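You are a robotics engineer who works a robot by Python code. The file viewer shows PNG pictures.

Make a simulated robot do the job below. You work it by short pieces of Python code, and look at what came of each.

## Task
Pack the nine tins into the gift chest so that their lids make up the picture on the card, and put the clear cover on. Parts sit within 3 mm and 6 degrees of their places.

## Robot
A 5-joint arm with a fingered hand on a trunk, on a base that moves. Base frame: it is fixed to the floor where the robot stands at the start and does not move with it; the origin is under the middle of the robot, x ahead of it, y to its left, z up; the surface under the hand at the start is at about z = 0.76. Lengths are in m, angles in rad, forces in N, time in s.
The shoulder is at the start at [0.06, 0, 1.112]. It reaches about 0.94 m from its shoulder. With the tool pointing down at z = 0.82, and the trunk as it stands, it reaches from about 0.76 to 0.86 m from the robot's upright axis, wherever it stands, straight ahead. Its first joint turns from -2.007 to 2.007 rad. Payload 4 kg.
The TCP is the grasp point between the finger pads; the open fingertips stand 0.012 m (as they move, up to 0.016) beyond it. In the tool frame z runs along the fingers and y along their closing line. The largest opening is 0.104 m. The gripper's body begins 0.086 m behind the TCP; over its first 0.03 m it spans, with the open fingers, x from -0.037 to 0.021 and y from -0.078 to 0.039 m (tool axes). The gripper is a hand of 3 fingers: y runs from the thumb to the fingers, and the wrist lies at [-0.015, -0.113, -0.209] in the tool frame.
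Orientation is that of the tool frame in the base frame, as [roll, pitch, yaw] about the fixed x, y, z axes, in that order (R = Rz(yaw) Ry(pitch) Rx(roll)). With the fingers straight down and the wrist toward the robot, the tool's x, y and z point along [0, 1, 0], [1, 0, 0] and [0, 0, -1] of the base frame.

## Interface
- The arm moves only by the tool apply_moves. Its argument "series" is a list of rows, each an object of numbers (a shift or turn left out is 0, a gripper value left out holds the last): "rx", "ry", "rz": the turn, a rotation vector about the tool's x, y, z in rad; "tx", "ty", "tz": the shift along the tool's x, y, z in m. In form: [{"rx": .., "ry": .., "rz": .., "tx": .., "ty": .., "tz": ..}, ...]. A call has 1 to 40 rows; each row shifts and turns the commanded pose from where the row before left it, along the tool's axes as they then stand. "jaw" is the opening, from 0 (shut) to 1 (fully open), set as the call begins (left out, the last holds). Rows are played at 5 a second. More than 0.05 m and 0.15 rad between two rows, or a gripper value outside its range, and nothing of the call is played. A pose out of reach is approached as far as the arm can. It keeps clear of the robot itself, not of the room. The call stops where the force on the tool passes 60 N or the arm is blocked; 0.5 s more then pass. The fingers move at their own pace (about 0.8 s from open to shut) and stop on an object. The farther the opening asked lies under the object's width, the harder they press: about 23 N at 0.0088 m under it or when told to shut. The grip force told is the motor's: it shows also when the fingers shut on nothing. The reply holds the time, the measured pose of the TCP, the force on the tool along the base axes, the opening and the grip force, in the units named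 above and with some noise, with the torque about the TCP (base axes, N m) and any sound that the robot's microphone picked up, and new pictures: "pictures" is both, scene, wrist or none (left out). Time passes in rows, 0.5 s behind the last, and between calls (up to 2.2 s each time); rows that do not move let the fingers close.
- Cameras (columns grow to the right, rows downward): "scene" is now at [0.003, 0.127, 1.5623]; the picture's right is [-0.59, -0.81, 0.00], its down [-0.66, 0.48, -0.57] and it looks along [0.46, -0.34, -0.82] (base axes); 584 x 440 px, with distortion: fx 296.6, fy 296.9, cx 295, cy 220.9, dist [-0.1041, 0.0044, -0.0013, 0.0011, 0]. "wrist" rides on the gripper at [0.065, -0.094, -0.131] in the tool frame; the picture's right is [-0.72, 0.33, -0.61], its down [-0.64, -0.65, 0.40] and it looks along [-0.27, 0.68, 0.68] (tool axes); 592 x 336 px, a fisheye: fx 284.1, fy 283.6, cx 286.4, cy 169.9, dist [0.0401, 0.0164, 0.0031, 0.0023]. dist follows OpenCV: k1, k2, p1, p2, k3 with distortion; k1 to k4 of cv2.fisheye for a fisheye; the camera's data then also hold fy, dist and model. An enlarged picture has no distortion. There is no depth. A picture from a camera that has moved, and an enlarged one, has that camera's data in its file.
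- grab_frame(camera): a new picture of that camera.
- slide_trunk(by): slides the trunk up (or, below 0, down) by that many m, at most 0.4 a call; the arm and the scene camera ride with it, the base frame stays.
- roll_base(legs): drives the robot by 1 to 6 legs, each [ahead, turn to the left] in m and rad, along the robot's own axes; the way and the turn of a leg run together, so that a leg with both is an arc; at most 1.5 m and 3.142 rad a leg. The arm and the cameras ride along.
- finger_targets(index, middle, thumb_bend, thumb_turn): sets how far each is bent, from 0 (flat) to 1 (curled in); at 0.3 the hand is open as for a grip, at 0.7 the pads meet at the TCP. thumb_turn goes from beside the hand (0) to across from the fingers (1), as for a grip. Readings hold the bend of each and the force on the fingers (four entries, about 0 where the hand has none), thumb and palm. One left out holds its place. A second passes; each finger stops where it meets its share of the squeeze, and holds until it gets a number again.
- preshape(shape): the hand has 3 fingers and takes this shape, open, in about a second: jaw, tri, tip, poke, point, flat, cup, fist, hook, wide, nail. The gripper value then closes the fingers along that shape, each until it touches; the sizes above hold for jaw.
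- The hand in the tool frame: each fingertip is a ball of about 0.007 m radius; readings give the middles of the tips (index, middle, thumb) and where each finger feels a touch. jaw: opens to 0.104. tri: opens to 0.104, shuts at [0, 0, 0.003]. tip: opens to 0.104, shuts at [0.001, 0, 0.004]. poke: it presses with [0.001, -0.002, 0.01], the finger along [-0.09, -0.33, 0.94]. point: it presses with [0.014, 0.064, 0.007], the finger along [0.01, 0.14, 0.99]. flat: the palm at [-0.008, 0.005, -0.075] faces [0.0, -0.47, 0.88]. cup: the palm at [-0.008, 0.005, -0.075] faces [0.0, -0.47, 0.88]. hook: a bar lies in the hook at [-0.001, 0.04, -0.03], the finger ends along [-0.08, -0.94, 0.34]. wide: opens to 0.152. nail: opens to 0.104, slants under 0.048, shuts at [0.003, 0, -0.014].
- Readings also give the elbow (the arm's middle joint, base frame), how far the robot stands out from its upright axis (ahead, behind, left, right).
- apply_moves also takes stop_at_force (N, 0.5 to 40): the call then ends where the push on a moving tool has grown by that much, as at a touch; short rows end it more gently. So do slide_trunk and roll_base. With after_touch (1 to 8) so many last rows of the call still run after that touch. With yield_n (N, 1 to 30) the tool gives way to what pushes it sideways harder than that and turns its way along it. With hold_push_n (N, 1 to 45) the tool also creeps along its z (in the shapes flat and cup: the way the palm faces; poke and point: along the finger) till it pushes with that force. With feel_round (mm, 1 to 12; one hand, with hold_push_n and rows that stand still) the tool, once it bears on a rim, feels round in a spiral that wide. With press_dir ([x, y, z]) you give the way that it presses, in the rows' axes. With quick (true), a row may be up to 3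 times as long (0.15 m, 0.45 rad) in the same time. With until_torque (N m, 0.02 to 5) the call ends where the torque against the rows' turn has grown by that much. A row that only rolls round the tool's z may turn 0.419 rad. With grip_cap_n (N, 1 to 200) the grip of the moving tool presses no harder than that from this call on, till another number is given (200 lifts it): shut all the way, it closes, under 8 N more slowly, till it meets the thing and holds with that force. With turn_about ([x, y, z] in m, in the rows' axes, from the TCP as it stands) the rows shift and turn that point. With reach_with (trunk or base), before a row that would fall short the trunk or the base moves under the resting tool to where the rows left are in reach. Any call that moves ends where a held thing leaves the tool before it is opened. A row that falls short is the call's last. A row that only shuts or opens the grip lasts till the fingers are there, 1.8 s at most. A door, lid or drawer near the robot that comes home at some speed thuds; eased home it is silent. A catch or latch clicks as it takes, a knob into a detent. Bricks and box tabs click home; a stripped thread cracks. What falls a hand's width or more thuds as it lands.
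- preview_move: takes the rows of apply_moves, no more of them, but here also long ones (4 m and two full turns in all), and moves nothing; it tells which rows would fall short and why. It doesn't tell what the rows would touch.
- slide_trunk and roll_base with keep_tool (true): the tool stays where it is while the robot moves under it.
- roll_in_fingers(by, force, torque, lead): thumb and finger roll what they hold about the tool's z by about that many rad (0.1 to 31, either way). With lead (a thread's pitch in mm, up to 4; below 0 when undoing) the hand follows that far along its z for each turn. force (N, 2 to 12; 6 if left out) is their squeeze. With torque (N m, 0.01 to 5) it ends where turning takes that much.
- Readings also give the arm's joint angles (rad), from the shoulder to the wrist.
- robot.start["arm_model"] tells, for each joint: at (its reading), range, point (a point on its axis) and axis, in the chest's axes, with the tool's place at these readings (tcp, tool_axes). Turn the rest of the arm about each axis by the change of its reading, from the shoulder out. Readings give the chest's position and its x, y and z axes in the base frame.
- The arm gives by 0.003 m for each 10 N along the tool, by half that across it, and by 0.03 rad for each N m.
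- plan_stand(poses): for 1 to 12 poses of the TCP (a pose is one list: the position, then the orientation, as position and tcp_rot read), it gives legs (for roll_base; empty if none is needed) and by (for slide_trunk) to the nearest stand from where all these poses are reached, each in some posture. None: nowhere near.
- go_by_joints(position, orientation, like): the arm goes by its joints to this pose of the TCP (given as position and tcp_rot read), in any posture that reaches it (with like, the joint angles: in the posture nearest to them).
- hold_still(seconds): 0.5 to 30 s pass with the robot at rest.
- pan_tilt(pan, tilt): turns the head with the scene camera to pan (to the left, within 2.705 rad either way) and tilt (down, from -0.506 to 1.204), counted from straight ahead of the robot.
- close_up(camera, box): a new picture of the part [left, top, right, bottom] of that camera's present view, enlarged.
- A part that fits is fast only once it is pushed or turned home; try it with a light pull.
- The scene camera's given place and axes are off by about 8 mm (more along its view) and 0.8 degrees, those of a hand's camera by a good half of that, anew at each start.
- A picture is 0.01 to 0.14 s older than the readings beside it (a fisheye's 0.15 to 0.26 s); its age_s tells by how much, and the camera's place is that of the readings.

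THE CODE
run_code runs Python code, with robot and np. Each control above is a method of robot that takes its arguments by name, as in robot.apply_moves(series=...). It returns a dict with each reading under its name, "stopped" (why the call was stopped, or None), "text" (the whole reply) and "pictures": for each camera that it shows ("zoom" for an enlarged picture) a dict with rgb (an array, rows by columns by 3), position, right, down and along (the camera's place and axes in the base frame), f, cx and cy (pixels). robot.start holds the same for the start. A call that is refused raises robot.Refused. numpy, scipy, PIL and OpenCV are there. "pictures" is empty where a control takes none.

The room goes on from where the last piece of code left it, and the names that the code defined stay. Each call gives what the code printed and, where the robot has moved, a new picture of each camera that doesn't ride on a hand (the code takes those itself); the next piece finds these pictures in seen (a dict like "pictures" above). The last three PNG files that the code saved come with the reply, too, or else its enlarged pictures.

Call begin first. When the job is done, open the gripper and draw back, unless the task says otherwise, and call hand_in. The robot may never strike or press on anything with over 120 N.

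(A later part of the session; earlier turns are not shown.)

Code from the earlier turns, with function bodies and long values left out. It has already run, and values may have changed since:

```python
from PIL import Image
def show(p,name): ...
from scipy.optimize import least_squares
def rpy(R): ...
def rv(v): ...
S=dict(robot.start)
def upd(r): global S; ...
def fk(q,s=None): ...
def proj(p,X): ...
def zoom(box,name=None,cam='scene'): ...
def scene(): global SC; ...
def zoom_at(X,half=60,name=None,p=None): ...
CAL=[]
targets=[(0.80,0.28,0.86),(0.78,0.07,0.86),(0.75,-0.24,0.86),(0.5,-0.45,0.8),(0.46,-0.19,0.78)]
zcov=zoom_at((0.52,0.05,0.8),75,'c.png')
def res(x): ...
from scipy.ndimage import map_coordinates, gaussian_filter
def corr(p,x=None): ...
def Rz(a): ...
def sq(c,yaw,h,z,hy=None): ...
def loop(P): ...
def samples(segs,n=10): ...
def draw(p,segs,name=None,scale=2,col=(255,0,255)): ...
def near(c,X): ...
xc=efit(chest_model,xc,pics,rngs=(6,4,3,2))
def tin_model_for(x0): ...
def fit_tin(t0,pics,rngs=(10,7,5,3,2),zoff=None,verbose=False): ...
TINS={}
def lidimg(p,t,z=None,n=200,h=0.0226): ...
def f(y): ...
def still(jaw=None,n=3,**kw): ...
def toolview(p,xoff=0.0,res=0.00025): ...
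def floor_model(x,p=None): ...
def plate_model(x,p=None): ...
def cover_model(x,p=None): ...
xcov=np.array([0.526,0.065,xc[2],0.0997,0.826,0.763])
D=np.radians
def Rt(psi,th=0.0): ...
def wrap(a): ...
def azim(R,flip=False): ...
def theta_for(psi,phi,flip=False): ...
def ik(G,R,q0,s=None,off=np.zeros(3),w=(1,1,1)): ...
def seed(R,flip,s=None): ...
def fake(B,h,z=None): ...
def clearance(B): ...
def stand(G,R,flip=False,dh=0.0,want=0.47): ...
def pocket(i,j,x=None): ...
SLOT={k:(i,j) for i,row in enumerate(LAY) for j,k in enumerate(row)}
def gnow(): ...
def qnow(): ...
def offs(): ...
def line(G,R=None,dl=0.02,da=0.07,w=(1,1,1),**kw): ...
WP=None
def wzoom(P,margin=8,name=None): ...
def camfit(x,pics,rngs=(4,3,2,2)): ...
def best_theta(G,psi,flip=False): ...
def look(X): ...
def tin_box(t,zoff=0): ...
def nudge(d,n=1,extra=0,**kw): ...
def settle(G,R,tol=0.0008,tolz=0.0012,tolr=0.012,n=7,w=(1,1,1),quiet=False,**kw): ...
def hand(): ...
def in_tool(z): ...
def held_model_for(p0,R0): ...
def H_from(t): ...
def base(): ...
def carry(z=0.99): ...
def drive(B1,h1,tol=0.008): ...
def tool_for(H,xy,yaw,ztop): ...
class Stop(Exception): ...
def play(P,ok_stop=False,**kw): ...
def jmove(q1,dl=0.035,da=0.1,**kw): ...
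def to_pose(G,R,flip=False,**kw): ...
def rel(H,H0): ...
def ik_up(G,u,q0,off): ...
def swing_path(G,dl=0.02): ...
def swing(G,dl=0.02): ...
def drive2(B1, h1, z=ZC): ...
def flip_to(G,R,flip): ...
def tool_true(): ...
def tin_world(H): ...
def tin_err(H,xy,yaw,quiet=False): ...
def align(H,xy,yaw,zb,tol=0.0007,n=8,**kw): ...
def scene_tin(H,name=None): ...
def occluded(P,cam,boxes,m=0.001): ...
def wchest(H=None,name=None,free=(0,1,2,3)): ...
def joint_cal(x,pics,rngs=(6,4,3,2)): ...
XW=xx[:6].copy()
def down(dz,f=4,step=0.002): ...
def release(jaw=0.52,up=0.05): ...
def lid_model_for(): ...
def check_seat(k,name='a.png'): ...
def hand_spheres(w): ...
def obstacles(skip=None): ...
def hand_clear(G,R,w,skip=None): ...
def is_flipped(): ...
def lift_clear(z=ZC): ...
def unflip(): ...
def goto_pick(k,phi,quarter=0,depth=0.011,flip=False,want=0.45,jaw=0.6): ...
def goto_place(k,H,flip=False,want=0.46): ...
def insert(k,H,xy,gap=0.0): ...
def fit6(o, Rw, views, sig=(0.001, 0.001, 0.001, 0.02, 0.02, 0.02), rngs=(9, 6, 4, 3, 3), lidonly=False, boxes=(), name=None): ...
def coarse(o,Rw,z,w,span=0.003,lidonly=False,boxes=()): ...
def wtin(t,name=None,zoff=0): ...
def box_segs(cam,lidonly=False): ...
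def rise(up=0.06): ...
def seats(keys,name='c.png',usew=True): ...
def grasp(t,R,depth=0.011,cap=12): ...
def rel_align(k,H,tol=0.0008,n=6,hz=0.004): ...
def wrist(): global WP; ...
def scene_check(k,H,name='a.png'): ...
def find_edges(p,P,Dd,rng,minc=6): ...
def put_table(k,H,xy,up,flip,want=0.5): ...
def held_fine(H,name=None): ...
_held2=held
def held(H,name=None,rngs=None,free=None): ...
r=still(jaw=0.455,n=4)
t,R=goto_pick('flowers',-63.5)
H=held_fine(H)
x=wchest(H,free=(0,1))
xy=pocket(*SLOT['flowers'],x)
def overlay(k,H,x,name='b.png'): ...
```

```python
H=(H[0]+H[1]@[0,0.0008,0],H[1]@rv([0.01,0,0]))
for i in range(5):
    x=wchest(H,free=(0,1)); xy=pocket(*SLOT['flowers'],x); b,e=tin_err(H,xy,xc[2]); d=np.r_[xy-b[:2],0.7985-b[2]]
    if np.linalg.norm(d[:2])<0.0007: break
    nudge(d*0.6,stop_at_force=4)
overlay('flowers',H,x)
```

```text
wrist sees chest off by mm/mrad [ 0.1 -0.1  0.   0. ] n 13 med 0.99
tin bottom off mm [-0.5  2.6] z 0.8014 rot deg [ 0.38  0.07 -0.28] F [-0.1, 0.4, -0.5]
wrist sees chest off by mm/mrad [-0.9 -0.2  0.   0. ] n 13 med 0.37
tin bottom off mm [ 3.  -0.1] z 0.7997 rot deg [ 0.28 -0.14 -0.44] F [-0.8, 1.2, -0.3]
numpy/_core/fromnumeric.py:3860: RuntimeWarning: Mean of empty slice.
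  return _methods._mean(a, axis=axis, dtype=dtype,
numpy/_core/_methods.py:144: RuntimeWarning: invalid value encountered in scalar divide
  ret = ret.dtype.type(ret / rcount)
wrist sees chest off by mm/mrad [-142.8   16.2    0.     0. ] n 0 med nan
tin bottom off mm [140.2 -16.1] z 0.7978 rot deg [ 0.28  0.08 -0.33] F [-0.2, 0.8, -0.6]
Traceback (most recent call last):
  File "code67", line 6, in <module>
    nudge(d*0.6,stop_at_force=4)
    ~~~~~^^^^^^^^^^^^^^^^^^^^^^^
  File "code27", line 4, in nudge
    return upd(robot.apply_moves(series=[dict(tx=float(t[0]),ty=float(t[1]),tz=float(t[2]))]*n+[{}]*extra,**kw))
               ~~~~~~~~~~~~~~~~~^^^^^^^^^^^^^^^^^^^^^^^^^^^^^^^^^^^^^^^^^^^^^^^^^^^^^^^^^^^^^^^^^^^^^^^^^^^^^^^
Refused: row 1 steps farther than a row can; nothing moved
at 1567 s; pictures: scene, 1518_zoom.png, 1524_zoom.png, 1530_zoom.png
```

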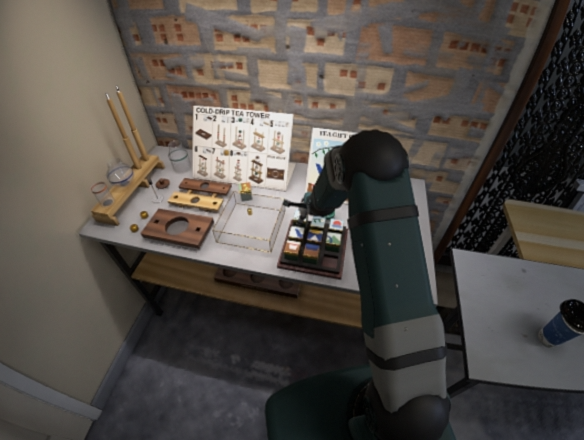

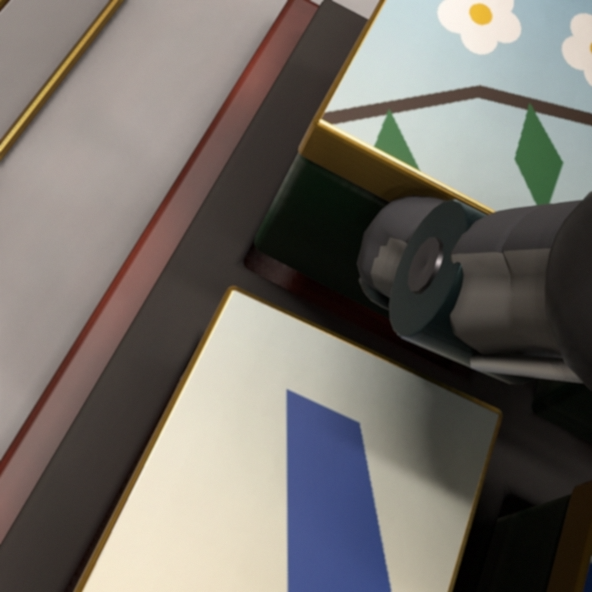

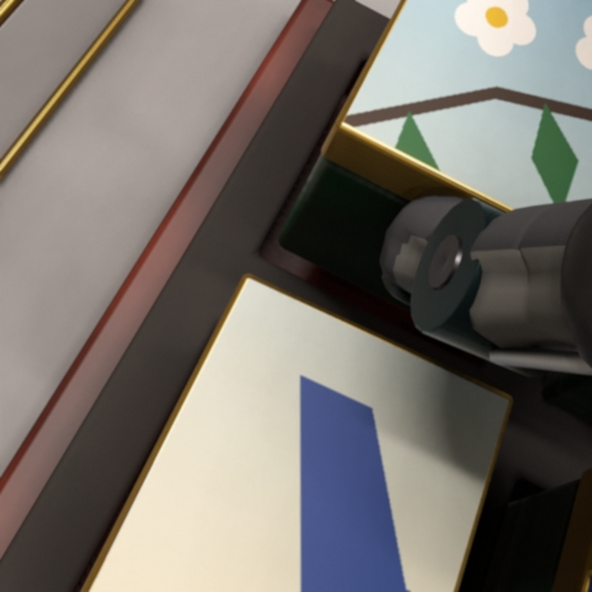

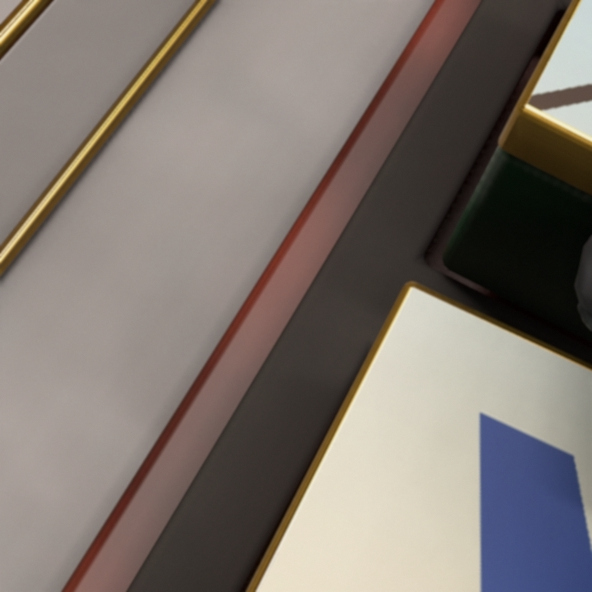

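```python
_nudge=nudge
def nudge(d,n=1,extra=0,**kw):
    assert np.linalg.norm(np.array(d)[:2])<0.008,d
    return _nudge(d,n,extra,**kw)
xy=pocket(*SLOT['flowers']); tin_err(H,xy,xc[2]); overlay('flowers',H,xc)
```

```text
tin bottom off mm [-2.6  0.1] z 0.7978 rot deg [ 0.28  0.08 -0.33] F [-0.2, 0.8, -0.6]
at 1567 s; pictures: b.png
```

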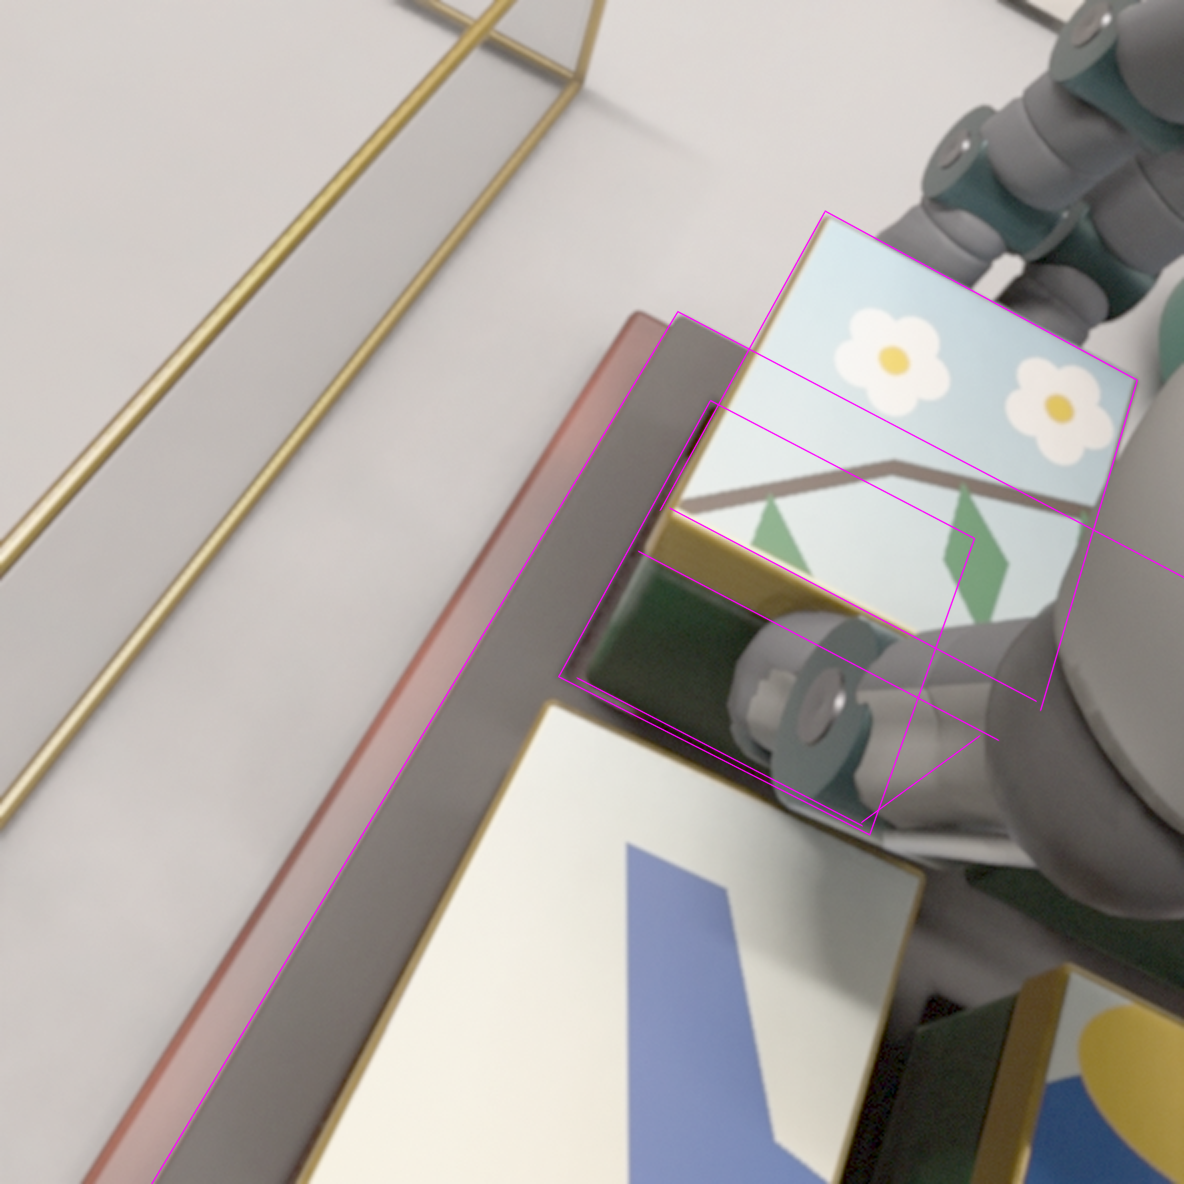

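```python
xy=pocket(*SLOT['flowers'])+[0.0002,0.0003]
align(H,xy,xc[2],0.798,tol=0.0008,stop_at_force=4); overlay('flowers',H,xc)
insert('flowers',H,xy,gap=0.0100)
r=still(jaw=0.455,n=4); hand(); print(r.get('touch')); rise(); seats(['flowers'],'d.png')
```

```text
tin bottom off mm [-0.2  0.7] z 0.7975 rot deg [ 0.26 -0.11 -0.35] F [-0.9, 0.5, -0.9]
tin bottom off mm [ 0.6 -0.4] z 0.7883 rot deg [ 0.15  0.03 -0.38] F [0.5, 0.3, -0.3]
tin bottom off mm [0.8 0.3] z 0.7869 rot deg [ 0.26  0.04 -0.29] F [-0.2, 0.3, -1.2]
grip 0.0394 11.5 ff [5.2, 5.1, 0.0, 0.0, 10.2, 0.1] tips [[0.009, 0.0269, 0.0044], [-0.0093, 0.0278, 0.0044], [0.0002, -0.0275, 0.003]] F [-0.2, 0.3, -1.2]
grip 0.0466 0.0 ff [0.1, 0.0, 0.0, 0.1, 1.5, 0.0] tips [[0.0096, 0.03, 0.004], [-0.0091, 0.0301, 0.0043], [0.0003, -0.0312, 0.0029]] F [1.5, -0.2, 0.8]
[None, None, [-0.0013, -0.0402, 0.0007]]
flowers seat mm [ 2.1 -0.8 -2.2] deg [-0.1 -1.4 -1.2]
at 1575 s; pictures: scene, b.png, d.png
```

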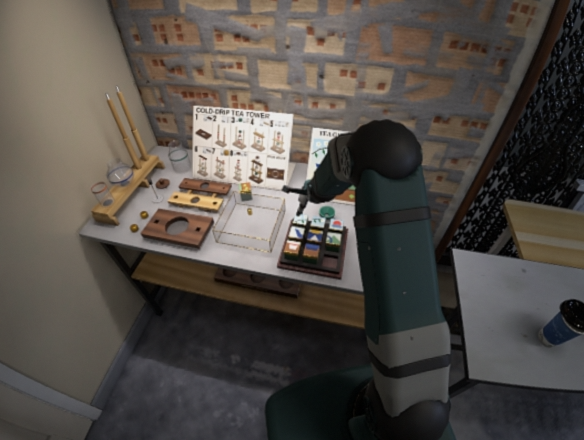

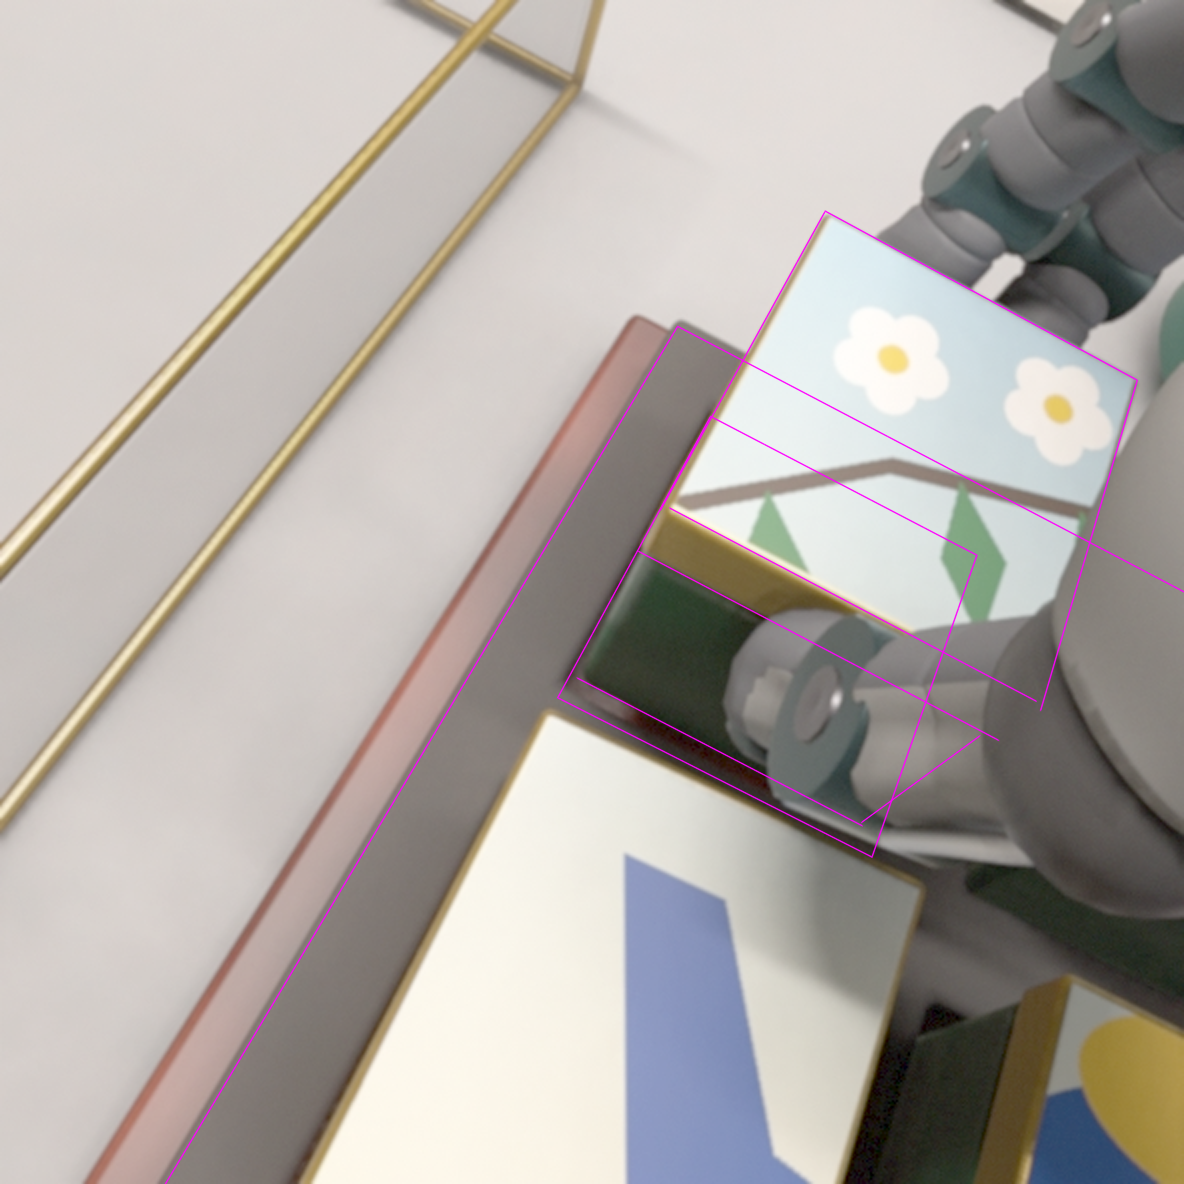

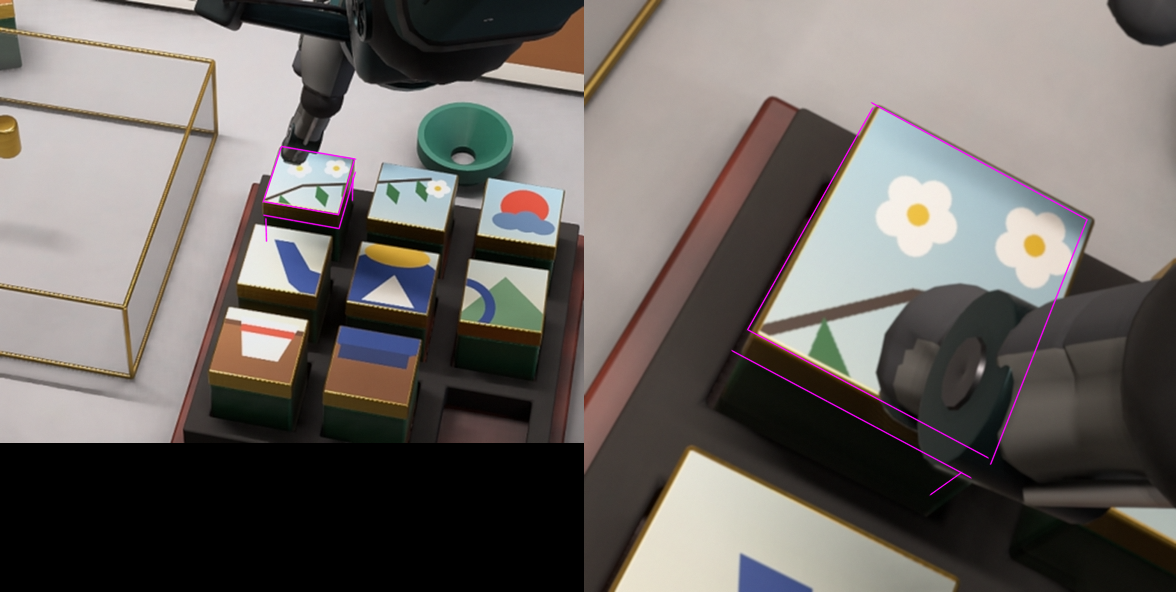

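```python
t=TINS['leaves']; psi=t[2]-np.pi/2
for phi in (-8,5,12,18,24):
    th=theta_for(psi,D(phi)); R=Rt(psi,th)
    print(phi,round(np.degrees(th),1),[(w,sh,hand_clear(np.r_[t[:2],0.808]+R[:,1]*sh,R,w,'leaves')[0][1]) for w,sh in ((0.058,0),(0.054,0),(0.058,0.003),(0.054,0.002))])
```

```text
-8 -22.1 [(0.058, 0, np.float64(-8.5)), (0.054, 0, np.float64(-6.6)), (0.058, 0.003, np.float64(-5.7)), (0.054, 0.002, np.float64(-4.8))]
5 -10.4 [(0.058, 0, np.float64(-6.6)), (0.054, 0, np.float64(-4.9)), (0.058, 0.003, np.float64(-4.0)), (0.054, 0.002, np.float64(-3.1))]
12 -4.9 [(0.058, 0, np.float64(-5.7)), (0.054, 0, np.float64(-4.0)), (0.058, 0.003, np.float64(-3.1)), (0.054, 0.002, np.float64(-2.2))]
18 -0.4 [(0.058, 0, np.float64(-5.0)), (0.054, 0, np.float64(-3.3)), (0.058, 0.003, np.float64(-2.4)), (0.054, 0.002, np.float64(-1.5))]
24 4.2 [(0.058, 0, np.float64(-4.4)), (0.054, 0, np.float64(-2.6)), (0.058, 0.003, np.float64(-1.7)), (0.054, 0.002, np.float64(-0.8))]
at 1575 s; pictures: none, as the robot has not moved
```

```python
th=theta_for(psi,D(10)); R=Rt(psi,th); B1,h1=stand(np.r_[t[:2],0.808],R,want=0.52); drive2(B1,h1)
def knob_R(G):
    B,h=base(); Sx=B+0.06*np.array([np.cos(h),np.sin(h)]); phi=np.arctan2(*(np.array(G[:2])-Sx)[::-1])
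    q,ep,er=ik_up(np.array(G),np.array([0,0,-1.]),seed(Rt(phi),False),offs()); return fk(q)[1]
Gk=np.array([0.526,0.065,0.838]); Rk=knob_R(Gk); look(Gk); still(jaw=0.4,n=1)
flip_to(np.r_[Gk[:2],0.92],Rk,False); line(Gk+[0,0,0.04],Rk); wrist(); show(WP,'c.png')
def knob_segs(c,z0=0.8265,z1=0.848,r=0.007):
    a=np.linspace(0,2*np.pi,17); C=np.c_[c[0]+r*np.cos(a),c[1]+r*np.sin(a)]
    return [(np.r_[C[i],z],np.r_[C[i+1],z]) for z in (z0,z1) for i in range(16)]
zk=corr(wzoom(np.vstack([sq(Gk,0,0.015,0.82),sq(Gk,0,0.015,0.855)])),XW); draw(zk,knob_segs(Gk),'a.png',scale=1)
scene(); zs=corr(zoom_at((0.53,0.065,0.81),65)); draw(zs,cover_model(xcov)+knob_segs(Gk),'b.png');
```

```text
stand B [-0.0235 -0.0119] h 10.0 dW 0.54 q [-0.0002  0.9388  1.5537 -0.0052 -0.1863] err 0.0 [0.01 0.   0.  ] clear [0.3541 0.599  0.7596]
drove: err mm [ 2.4 -0.5] deg -0.29 grip 0.0477
flip to [ 0.0647  0.373   2.2082 -0.0856 -0.0002] err deg [-0.01 -0.   -0.  ]
at 1614 s; pictures: scene, c.png, a.png, b.png
```

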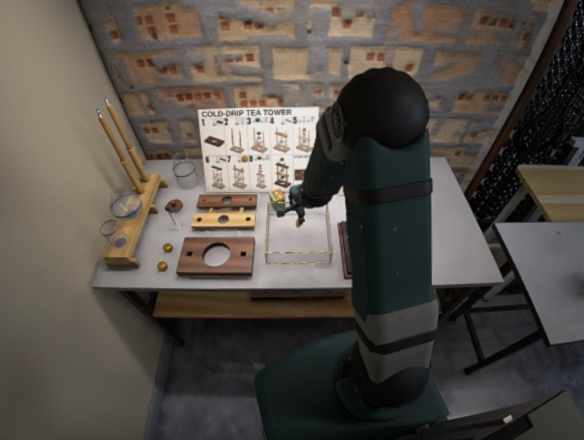

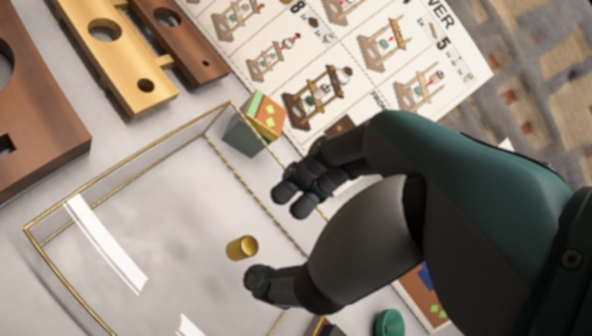

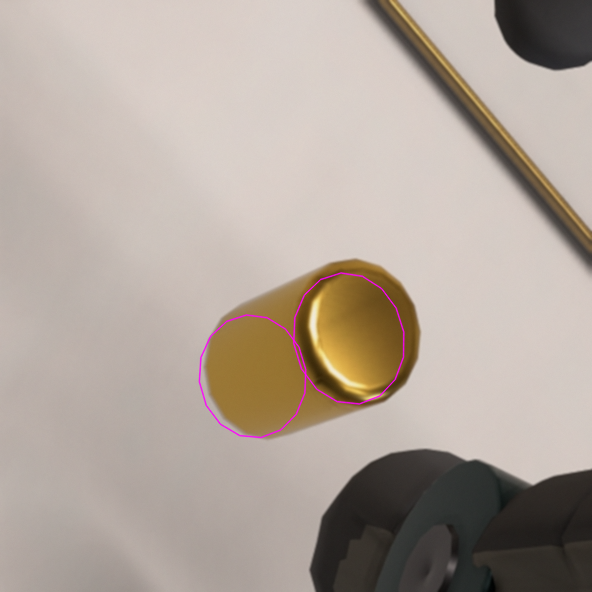

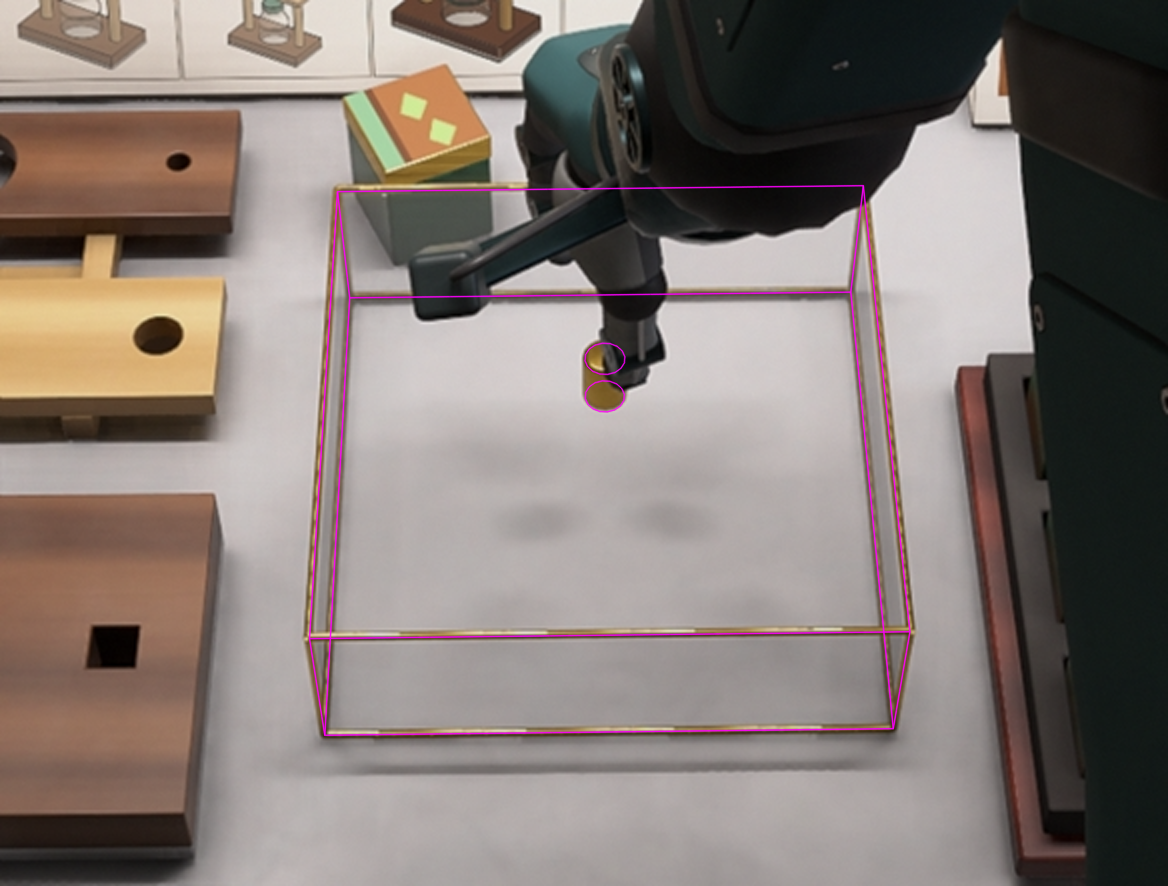

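```python
def find_ridge(p,P,Dd,rng):
    if '_y' not in p:
        a=p['rgb'].astype(np.float32); p['_y']=gaussian_filter(np.minimum(a[...,0],a[...,1]*1.2)-a[...,2],0.8)
    uv=proj(p,P); t_=proj(p,P+Dd*0.001)-uv; t_/=np.linalg.norm(t_,axis=1)[:,None]+1e-12; n=np.c_[-t_[:,1],t_[:,0]]
    wd=np.maximum(1.2,p['f']*0.0012/np.maximum(0.05,(P-p['position'])@p['along']))[:,None]; s=np.arange(-rng,rng+0.01,0.25)[None]
    def sm(sh):
        tot=0
        for o in (-2,0,2):
            Q=uv[:,None]+n[:,None]*(s+sh)[...,None]+t_[:,None]*o; tot=tot+map_coordinates(p['_y'],[Q[...,1],Q[...,0]],order=1,mode='nearest')/3
        return tot
    g=(sm(-0.5*wd)+sm(0*wd)+sm(0.5*wd))/3-np.maximum(sm(-2.2*wd),sm(2.2*wd)); k=g.argmax(1); Hh,W=p['rgb'].shape[:2]
    ok=(g.max(1)>8)&(k>0)&(k<s.shape[1]-1)&(uv[:,0]>4)&(uv[:,0]<W-5)&(uv[:,1]>4)&(uv[:,1]<Hh-5)&((P-p['position'])@p['along']>0.04)
    return uv+n*s[0,k][:,None],n,ok
CH,CZ=0.0997,0.063
def cover_local(h=None,hz=None): return cover_model([0,0,0,h or CH,0,-(hz or CZ)])
def fit_cover(o,Rw,pics,rngs=(10,7,4,3),dims=False,sig=(0.005,0.005,0.003,0.03,0.03,0.05),name=None):
    x=np.zeros(8); sg=np.r_[sig,[0.002,0.002] if dims else [1e-6,1e-6]]
    def pts(x):
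        P,Dd=samples(cover_local(CH+x[6],CZ+x[7]),16); Rr=rv(x[3:6])@Rw; return P@Rr.T+o+x[:3],Dd@Rr.T
    for rng in rngs:
        obs=[find_ridge(z,*pts(x),rng) for z in pics]
        def f(x):
            P=pts(x)[0]; r=np.concatenate([((proj(z,P)-e)*n).sum(1)[ok] for z,(e,n,ok) in zip(pics,obs)])/max(0.7,rng/5); return np.r_[np.sign(r)*np.sqrt(np.log1p(r*r)),x/sg]
        x=least_squares(f,x,x_scale=sg).x
    o2,R2=o+x[:3],rv(x[3:6])@Rw; print('cover',o2,'rpy deg',np.degrees(rpy(R2)).round(2),'n',[int(ob[2].sum()) for ob in obs],x[6:] if dims else '')
    if name:
        ims=[draw(z,[(o2+R2@a,o2+R2@b) for a,b in cover_local(CH+x[6],CZ+x[7])],scale=1) for z in pics]; hh=max(i.shape[0] for i in ims)
        Image.fromarray(np.hstack([np.pad(i,((0,hh-i.shape[0]),(0,0),(0,0))) for i in ims])).save(name)
    return o2,R2,x
oc,Rc_,x=fit_cover(np.array([0.526,0.065,0.826]),Rz(xc[2]),[zs,corr(zcov),near(CAL[4],targets[4])],dims=True); CH+=x[6]; CZ+=x[7]; print(CH,CZ)
def grip_knob(xy,ztop,cap=20):
    G=np.r_[np.array(xy)+[0.0007,0],ztop+0.0125]; Rk=knob_R(G); G[:2]-=Rk[:2,1]*0.0012
    settle(G+[0,0,0.022],Rk,tol=0.001,tolz=0.003); line(G,Rk,dl=0.004,stop_at_force=4); settle(G,Rk,tol=0.001,stop_at_force=4)
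    still(jaw=0.2,n=3); hand(); r=still(jaw=0.0,n=6,grip_cap_n=cap); hand(); print(r.get('touch'))
grip_knob(oc[:2],oc[2])
nudge([0,0,0.006],n=4); still(n=5); hand(); print(S.get('mean force'))
scene(); zs=corr(zoom_at((0.53,0.065,0.81),65)); o2,R2,x=fit_cover(oc+[0,0,0.005],Rc_,[zs],name='a.png'); wrist(); zoom([200,160,340,320],'b.png','wrist');
```

```text
cover [0.5273 0.065  0.8258] rpy deg [-0.04 -0.04 -6.58] n [166, 184, 86] [0.0004 0.0004]
0.10005962402438923 0.06340246299341246
at [0.5274 0.0644 0.8612] err mm [ 0.5 -0.4  0.9] rot deg [-0.12  0.08  0.32] tries 1
at [0.5264 0.0657 0.838 ] err mm [-0.4  0.9 -0.3] rot deg [ 0.02 -0.2  -0.13] tries 1
grip 0.0209 0.1 ff [0.0, 0.0, 0.0, 0.0, 0.0, 0.1] tips [[0.0089, 0.0179, 0.0037], [-0.0082, 0.0174, 0.0038], [0.0001, -0.0178, 0.0027]] F [0.4, 0.3, -0.7]
grip 0.0079 13.7 ff [5.8, 7.0, 0.1, 0.1, 12.4, 0.1] tips [[0.0076, 0.0093, 0.0042], [-0.0088, 0.0099, 0.0041], [0.0001, -0.0126, 0.0026]] F [0.1, 0.4, 0.1]
[[0.0045, 0.0067, 0.0037], [-0.0056, 0.0063, 0.0053], [-0.0003, -0.0073, 0.0025]]
grip 0.0074 19.5 ff [7.9, 11.9, 0.2, 0.0, 18.1, 0.0] tips [[0.009, 0.0097, 0.0032], [-0.0076, 0.0098, 0.0043], [0.0007, -0.0118, 0.002]] F [0.4, -0.7, -3.0]
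[0.01, 0.04, -3.49]
cover [0.5274 0.0648 0.8324] rpy deg [ 1.33  2.32 -6.  ] n [145]
at 1624 s; pictures: scene, a.png, b.png
```

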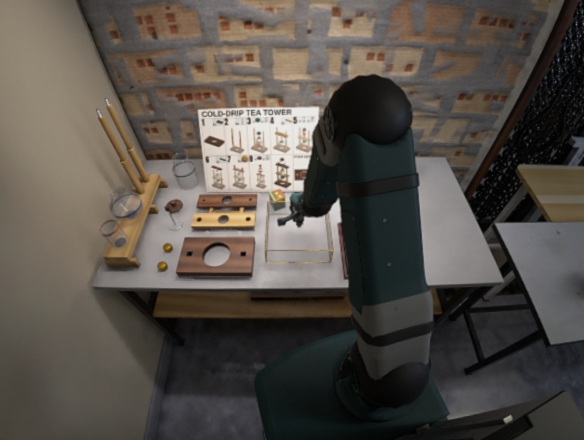

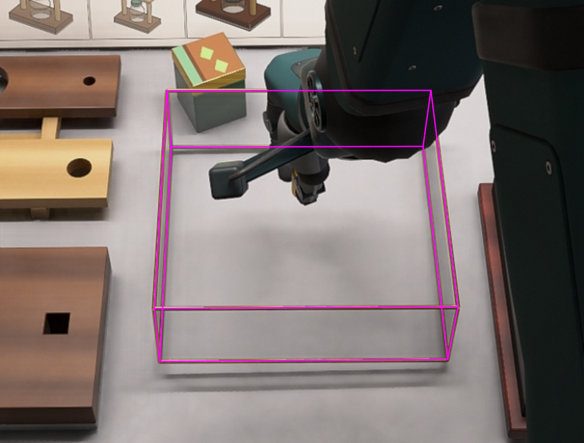

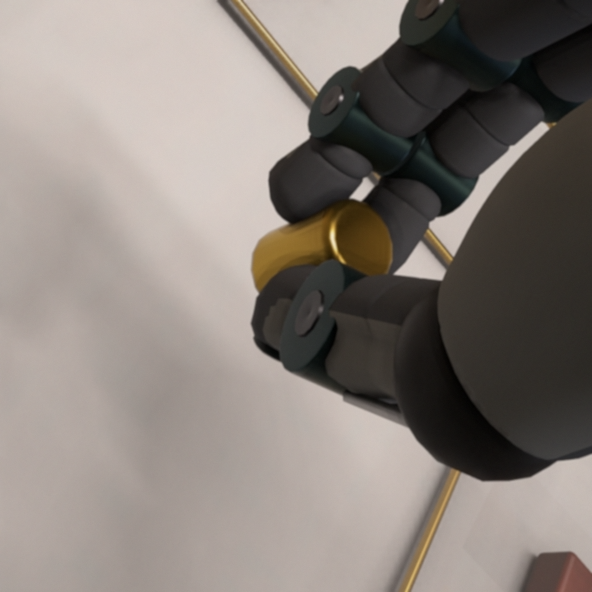

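```python
def see_cover(o,Rw,name=None,rngs=(12,8,4,3),usew=True):
    wrist(); scene(); pics=[corr(zoom_at(o-[0,0,0.02],65))]
    if usew: pics.append(corr(zoom([0,60,290,336],None,'wrist'),XW))
    o2,R2,x=fit_cover(o,Rw,pics,rngs=rngs,name=name); return o2,R2
nudge([0,0,0.008],n=4); still(n=5); o2,R2=see_cover(o2+[0,0,0.008],R2); hand()
upd(robot.hold_still(seconds=6)); o2,R2=see_cover(o2,R2,'a.png'); hand(); print(S['position'],S['touch'])
```

```text
cover [0.5286 0.0658 0.8398] rpy deg [ 3.87  1.67 -2.84] n [151, 82] 
grip 0.0066 19.5 ff [10.1, 15.3, 0.0, 0.1, 18.5, 0.0] tips [[0.009, 0.0097, 0.0032], [-0.0058, 0.0108, 0.0045], [-0.0002, -0.0119, 0.0025]] F [0.6, 0.9, -4.1]
cover [0.5275 0.0664 0.8409] rpy deg [ 0.17  2.83 -9.24] n [145, 67] 
grip 0.0061 19.3 ff [7.4, 15.2, 0.0, 0.0, 18.0, 0.1] tips [[0.0096, 0.0089, 0.0043], [-0.0064, 0.01, 0.0037], [0.0015, -0.0133, 0.0034]] F [0.1, -0.5, -3.7]
[0.5285, 0.0643, 0.8577] [[0.0064, 0.006, 0.0042], [-0.0035, 0.0065, 0.0057], [0.0015, -0.0081, 0.003]]
at 1633 s; pictures: scene, a.png
```

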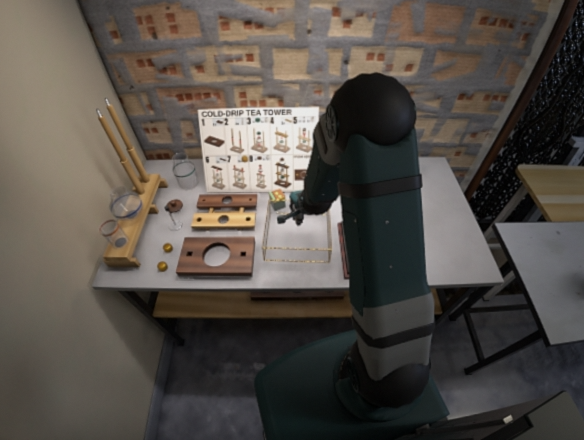

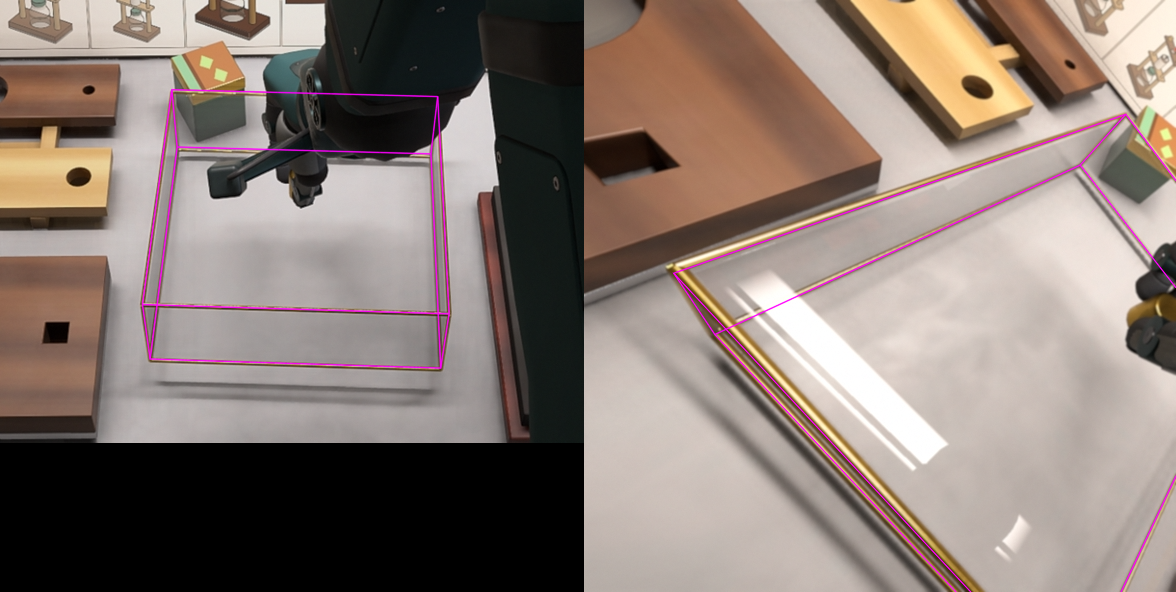

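```python
def quick_cover(o,Rw):
    scene(); return fit_cover(o,Rw,[corr(zoom_at(o-[0,0,0.02],65))],rngs=(16,10,5,3))[:2]
for i in range(8):
    upd(robot.hold_still(seconds=0.5)); o2,R2=quick_cover(o2,R2); print('    ',S['finger forces'],S['fingertips'],S['gripper_force'])
```

```text
cover [0.5269 0.0662 0.8405] rpy deg [ 0.81  3.44 -8.2 ] n [149] 
     [7.4, 15.4, 0.0, 0.0, 18.2, 0.1] [[0.0096, 0.0089, 0.0043], [-0.0064, 0.01, 0.0037], [0.0015, -0.0133, 0.0034]] 20.0
cover [0.5263 0.0671 0.8402] rpy deg [ 4.04  3.11 -4.2 ] n [150] 
     [6.6, 17.2, 0.1, 0.1, 18.6, 0.1] [[0.0102, 0.0089, 0.003], [-0.0045, 0.0098, 0.0042], [0.0015, -0.0133, 0.0034]] 19.9
cover [0.5264 0.0667 0.8402] rpy deg [ 1.63  3.22 -5.22] n [145] 
     [6.4, 16.5, 0.0, 0.0, 18.0, 0.1] [[0.0102, 0.0089, 0.003], [-0.006, 0.0101, 0.0044], [0.0015, -0.0133, 0.0034]] 20.4
cover [0.5265 0.0668 0.84  ] rpy deg [ 1.79  3.27 -5.4 ] n [141] 
     [6.3, 16.5, 0.0, 0.0, 17.9, 0.0] [[0.0102, 0.0089, 0.003], [-0.006, 0.0101, 0.0044], [0.0015, -0.0133, 0.0034]] 19.5
cover [0.5265 0.0668 0.8402] rpy deg [ 1.73  3.27 -5.32] n [143] 
     [6.3, 16.5, 0.1, 0.0, 18.0, 0.0] [[0.0102, 0.0089, 0.003], [-0.006, 0.0101, 0.0044], [0.0015, -0.0133, 0.0034]] 19.8
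cover [0.5265 0.0668 0.8401] rpy deg [ 1.72  3.26 -5.32] n [143] 
     [6.4, 16.5, 0.0, 0.1, 18.0, 0.0] [[0.0102, 0.0089, 0.003], [-0.006, 0.0101, 0.0044], [0.0015, -0.0133, 0.0034]] 19.7
cover [0.5264 0.0668 0.8402] rpy deg [ 1.75  3.24 -5.33] n [142] 
     [6.3, 16.4, 0.0, 0.1, 18.0, 0.0] [[0.0102, 0.0089, 0.003], [-0.006, 0.0101, 0.0044], [0.0015, -0.0133, 0.0034]] 20.0
cover [0.5265 0.0668 0.8401] rpy deg [ 1.75  3.25 -5.33] n [142] 
     [6.3, 16.5, 0.1, 0.1, 18.1, 0.1] [[0.0102, 0.0089, 0.003], [-0.006, 0.0101, 0.0044], [0.0015, -0.0133, 0.0034]] 20.0
at 1638 s; pictures: scene, 1629_zoom.png, 1632_zoom.png, 1635_zoom.png
```

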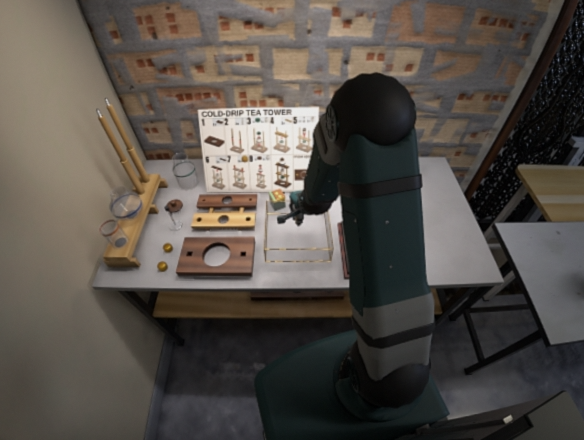

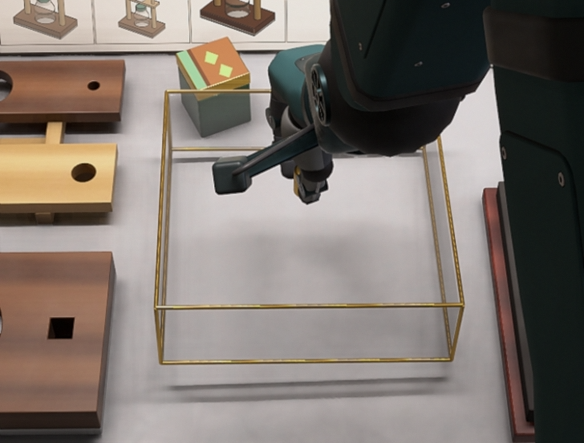

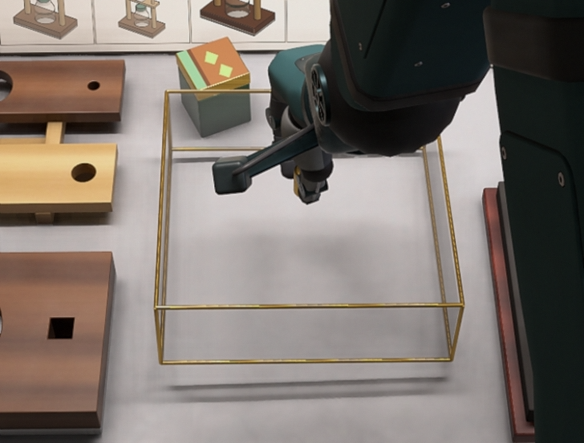

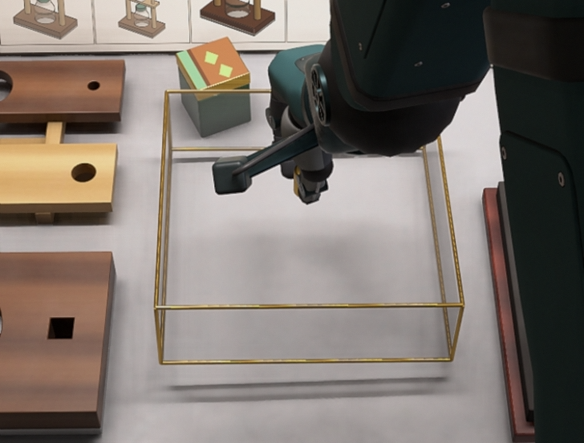

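```python
G0,R0=gnow(); d=Rz(xc[2])@[-0.026,0,0]; swing(G0+d,dl=0.005)
o2,R2=quick_cover(o2+d,R2)
def lower_until_light(maxd=0.03,w=3.5):
    tot=0
    while tot<maxd:
        r=nudge([0,0,-0.002],n=1,extra=3,stop_at_force=6); tot+=0.002; f=r.get('mean force',r['force']); print('  z',r['position'][2],'F',f,r['stopped'])
        if f[2]>-0.3 or r['stopped']: break
lower_until_light()
o2,R2=quick_cover(np.r_[o2[:2],0.826],Rz(rpy(R2)[2])); still(jaw=0.3,n=4); hand(); oc,Rc_=quick_cover(o2,R2)
```

```text
cover [0.5008 0.07   0.8399] rpy deg [ 1.05  4.12 -7.4 ] n [148] 
  z 0.8537 F [-0.38, -0.18, -3.8] None
  z 0.8522 F [0.13, 0.01, -3.49] None
  z 0.8502 F [-0.06, 0.12, -3.66] None
  z 0.8482 F [0.13, 0.29, -3.39] None
  z 0.8467 F [0.04, -0.12, -3.23] None
  z 0.8457 F [0.29, -0.25, -2.84] None
  z 0.8438 F [-0.11, -0.08, -2.15] None
  z 0.8426 F [-0.25, -1.17, 0.33] None
cover [0.5008 0.0697 0.8257] rpy deg [-0.05 -0.02 -6.  ] n [145] 
grip 0.0316 0.1 ff [0.1, 0.0, 0.0, 0.0, 0.0, 0.0] tips [[0.0087, 0.0228, 0.0041], [-0.0078, 0.0222, 0.0035], [0.0003, -0.0231, 0.0033]] F [0.5, 0.5, -0.5]
cover [0.5012 0.0693 0.8257] rpy deg [-0.04 -0.02 -5.67] n [144]
at 1650 s; pictures: scene, 1639_zoom.png, 1649_zoom.png, 1652_zoom.png
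```

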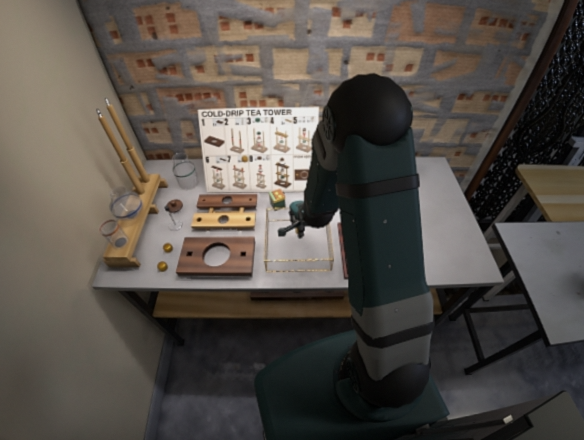

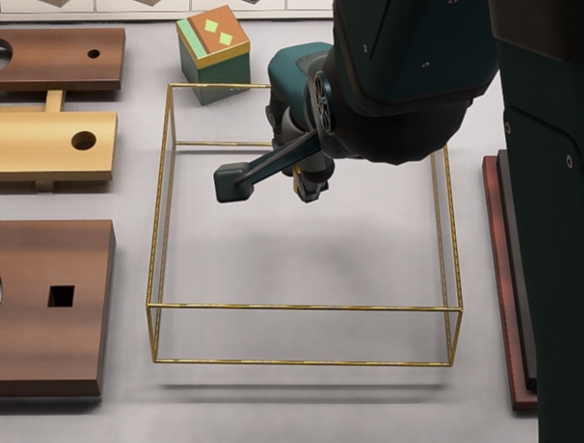

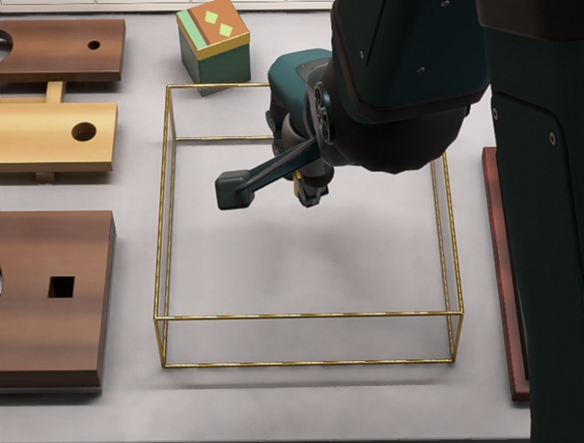

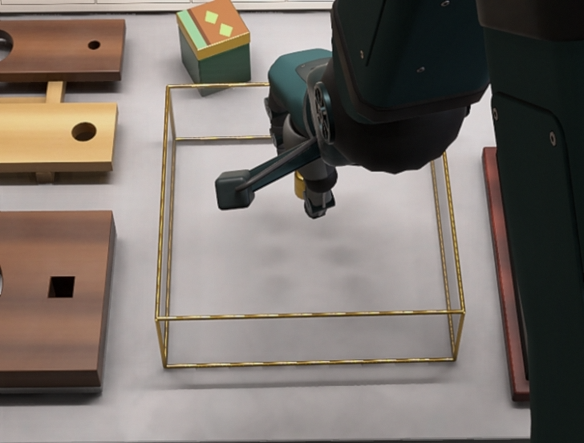

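```python
COV=[oc[0],oc[1],rpy(Rc_)[2]]
rise(0.06)
t,R=goto_pick('leaves',10,quarter=-1,want=0.54); H=grasp(t,R)
```

```text
psi 18.5 theta -6.5 clear [('cover', np.float64(17.8)), ('chest', np.float64(201.2))]
stand B [-0.0235 -0.0119] h 10.0 dW 0.54 q [-0.0002  0.9375  1.5541 -0.0044 -0.1863] err 0.0 [0.01 0.   0.  ] clear [0.3541 0.599  0.7596]
flip to [-0.0063  0.7122  1.5921  0.1829 -0.1841] err deg [0.03 0.01 0.02]
at [0.6775 0.1202 0.846 ] err mm [-0.2  0.4 -2. ] rot deg [ 0.04 -0.08  0.01] tries 1
moved mm [-0.1  0.1] deg -0.44
at [0.6786 0.1198 0.8082] err mm [ 0.8 -0.1  0.2] rot deg [ 0.38 -0.21 -0.48] tries 0
grip 0.0398 12.9 ff [5.4, 5.4, 0.0, 0.0, 10.8, 0.1] tips [[0.0077, 0.0273, 0.0035], [-0.0092, 0.0268, 0.004], [0.0012, -0.0287, 0.0035]] F [0.0, 0.0, 0.5]
[[0.0077, 0.0221, 0.0038], [-0.0092, 0.022, 0.0042], [-0.0001, -0.0228, 0.003]]
held change mm [-0.5  0.8  0.3] deg [ 0.06 -0.02 -1.  ]
held change mm [-0.3 -0.1  0.1] deg [0.05 0.25 0.46]
grip 0.0397 12.6 ff [5.4, 5.8, 0.0, 0.1, 10.9, 0.0] tips [[0.0077, 0.0273, 0.0035], [-0.0092, 0.0268, 0.004], [0.0002, -0.0285, 0.0023]] F [0.0, -0.2, -0.2]
H [-0.0028 -0.0007 -0.008 ]
at 1671 s; pictures: scene, a.png, b.png
```

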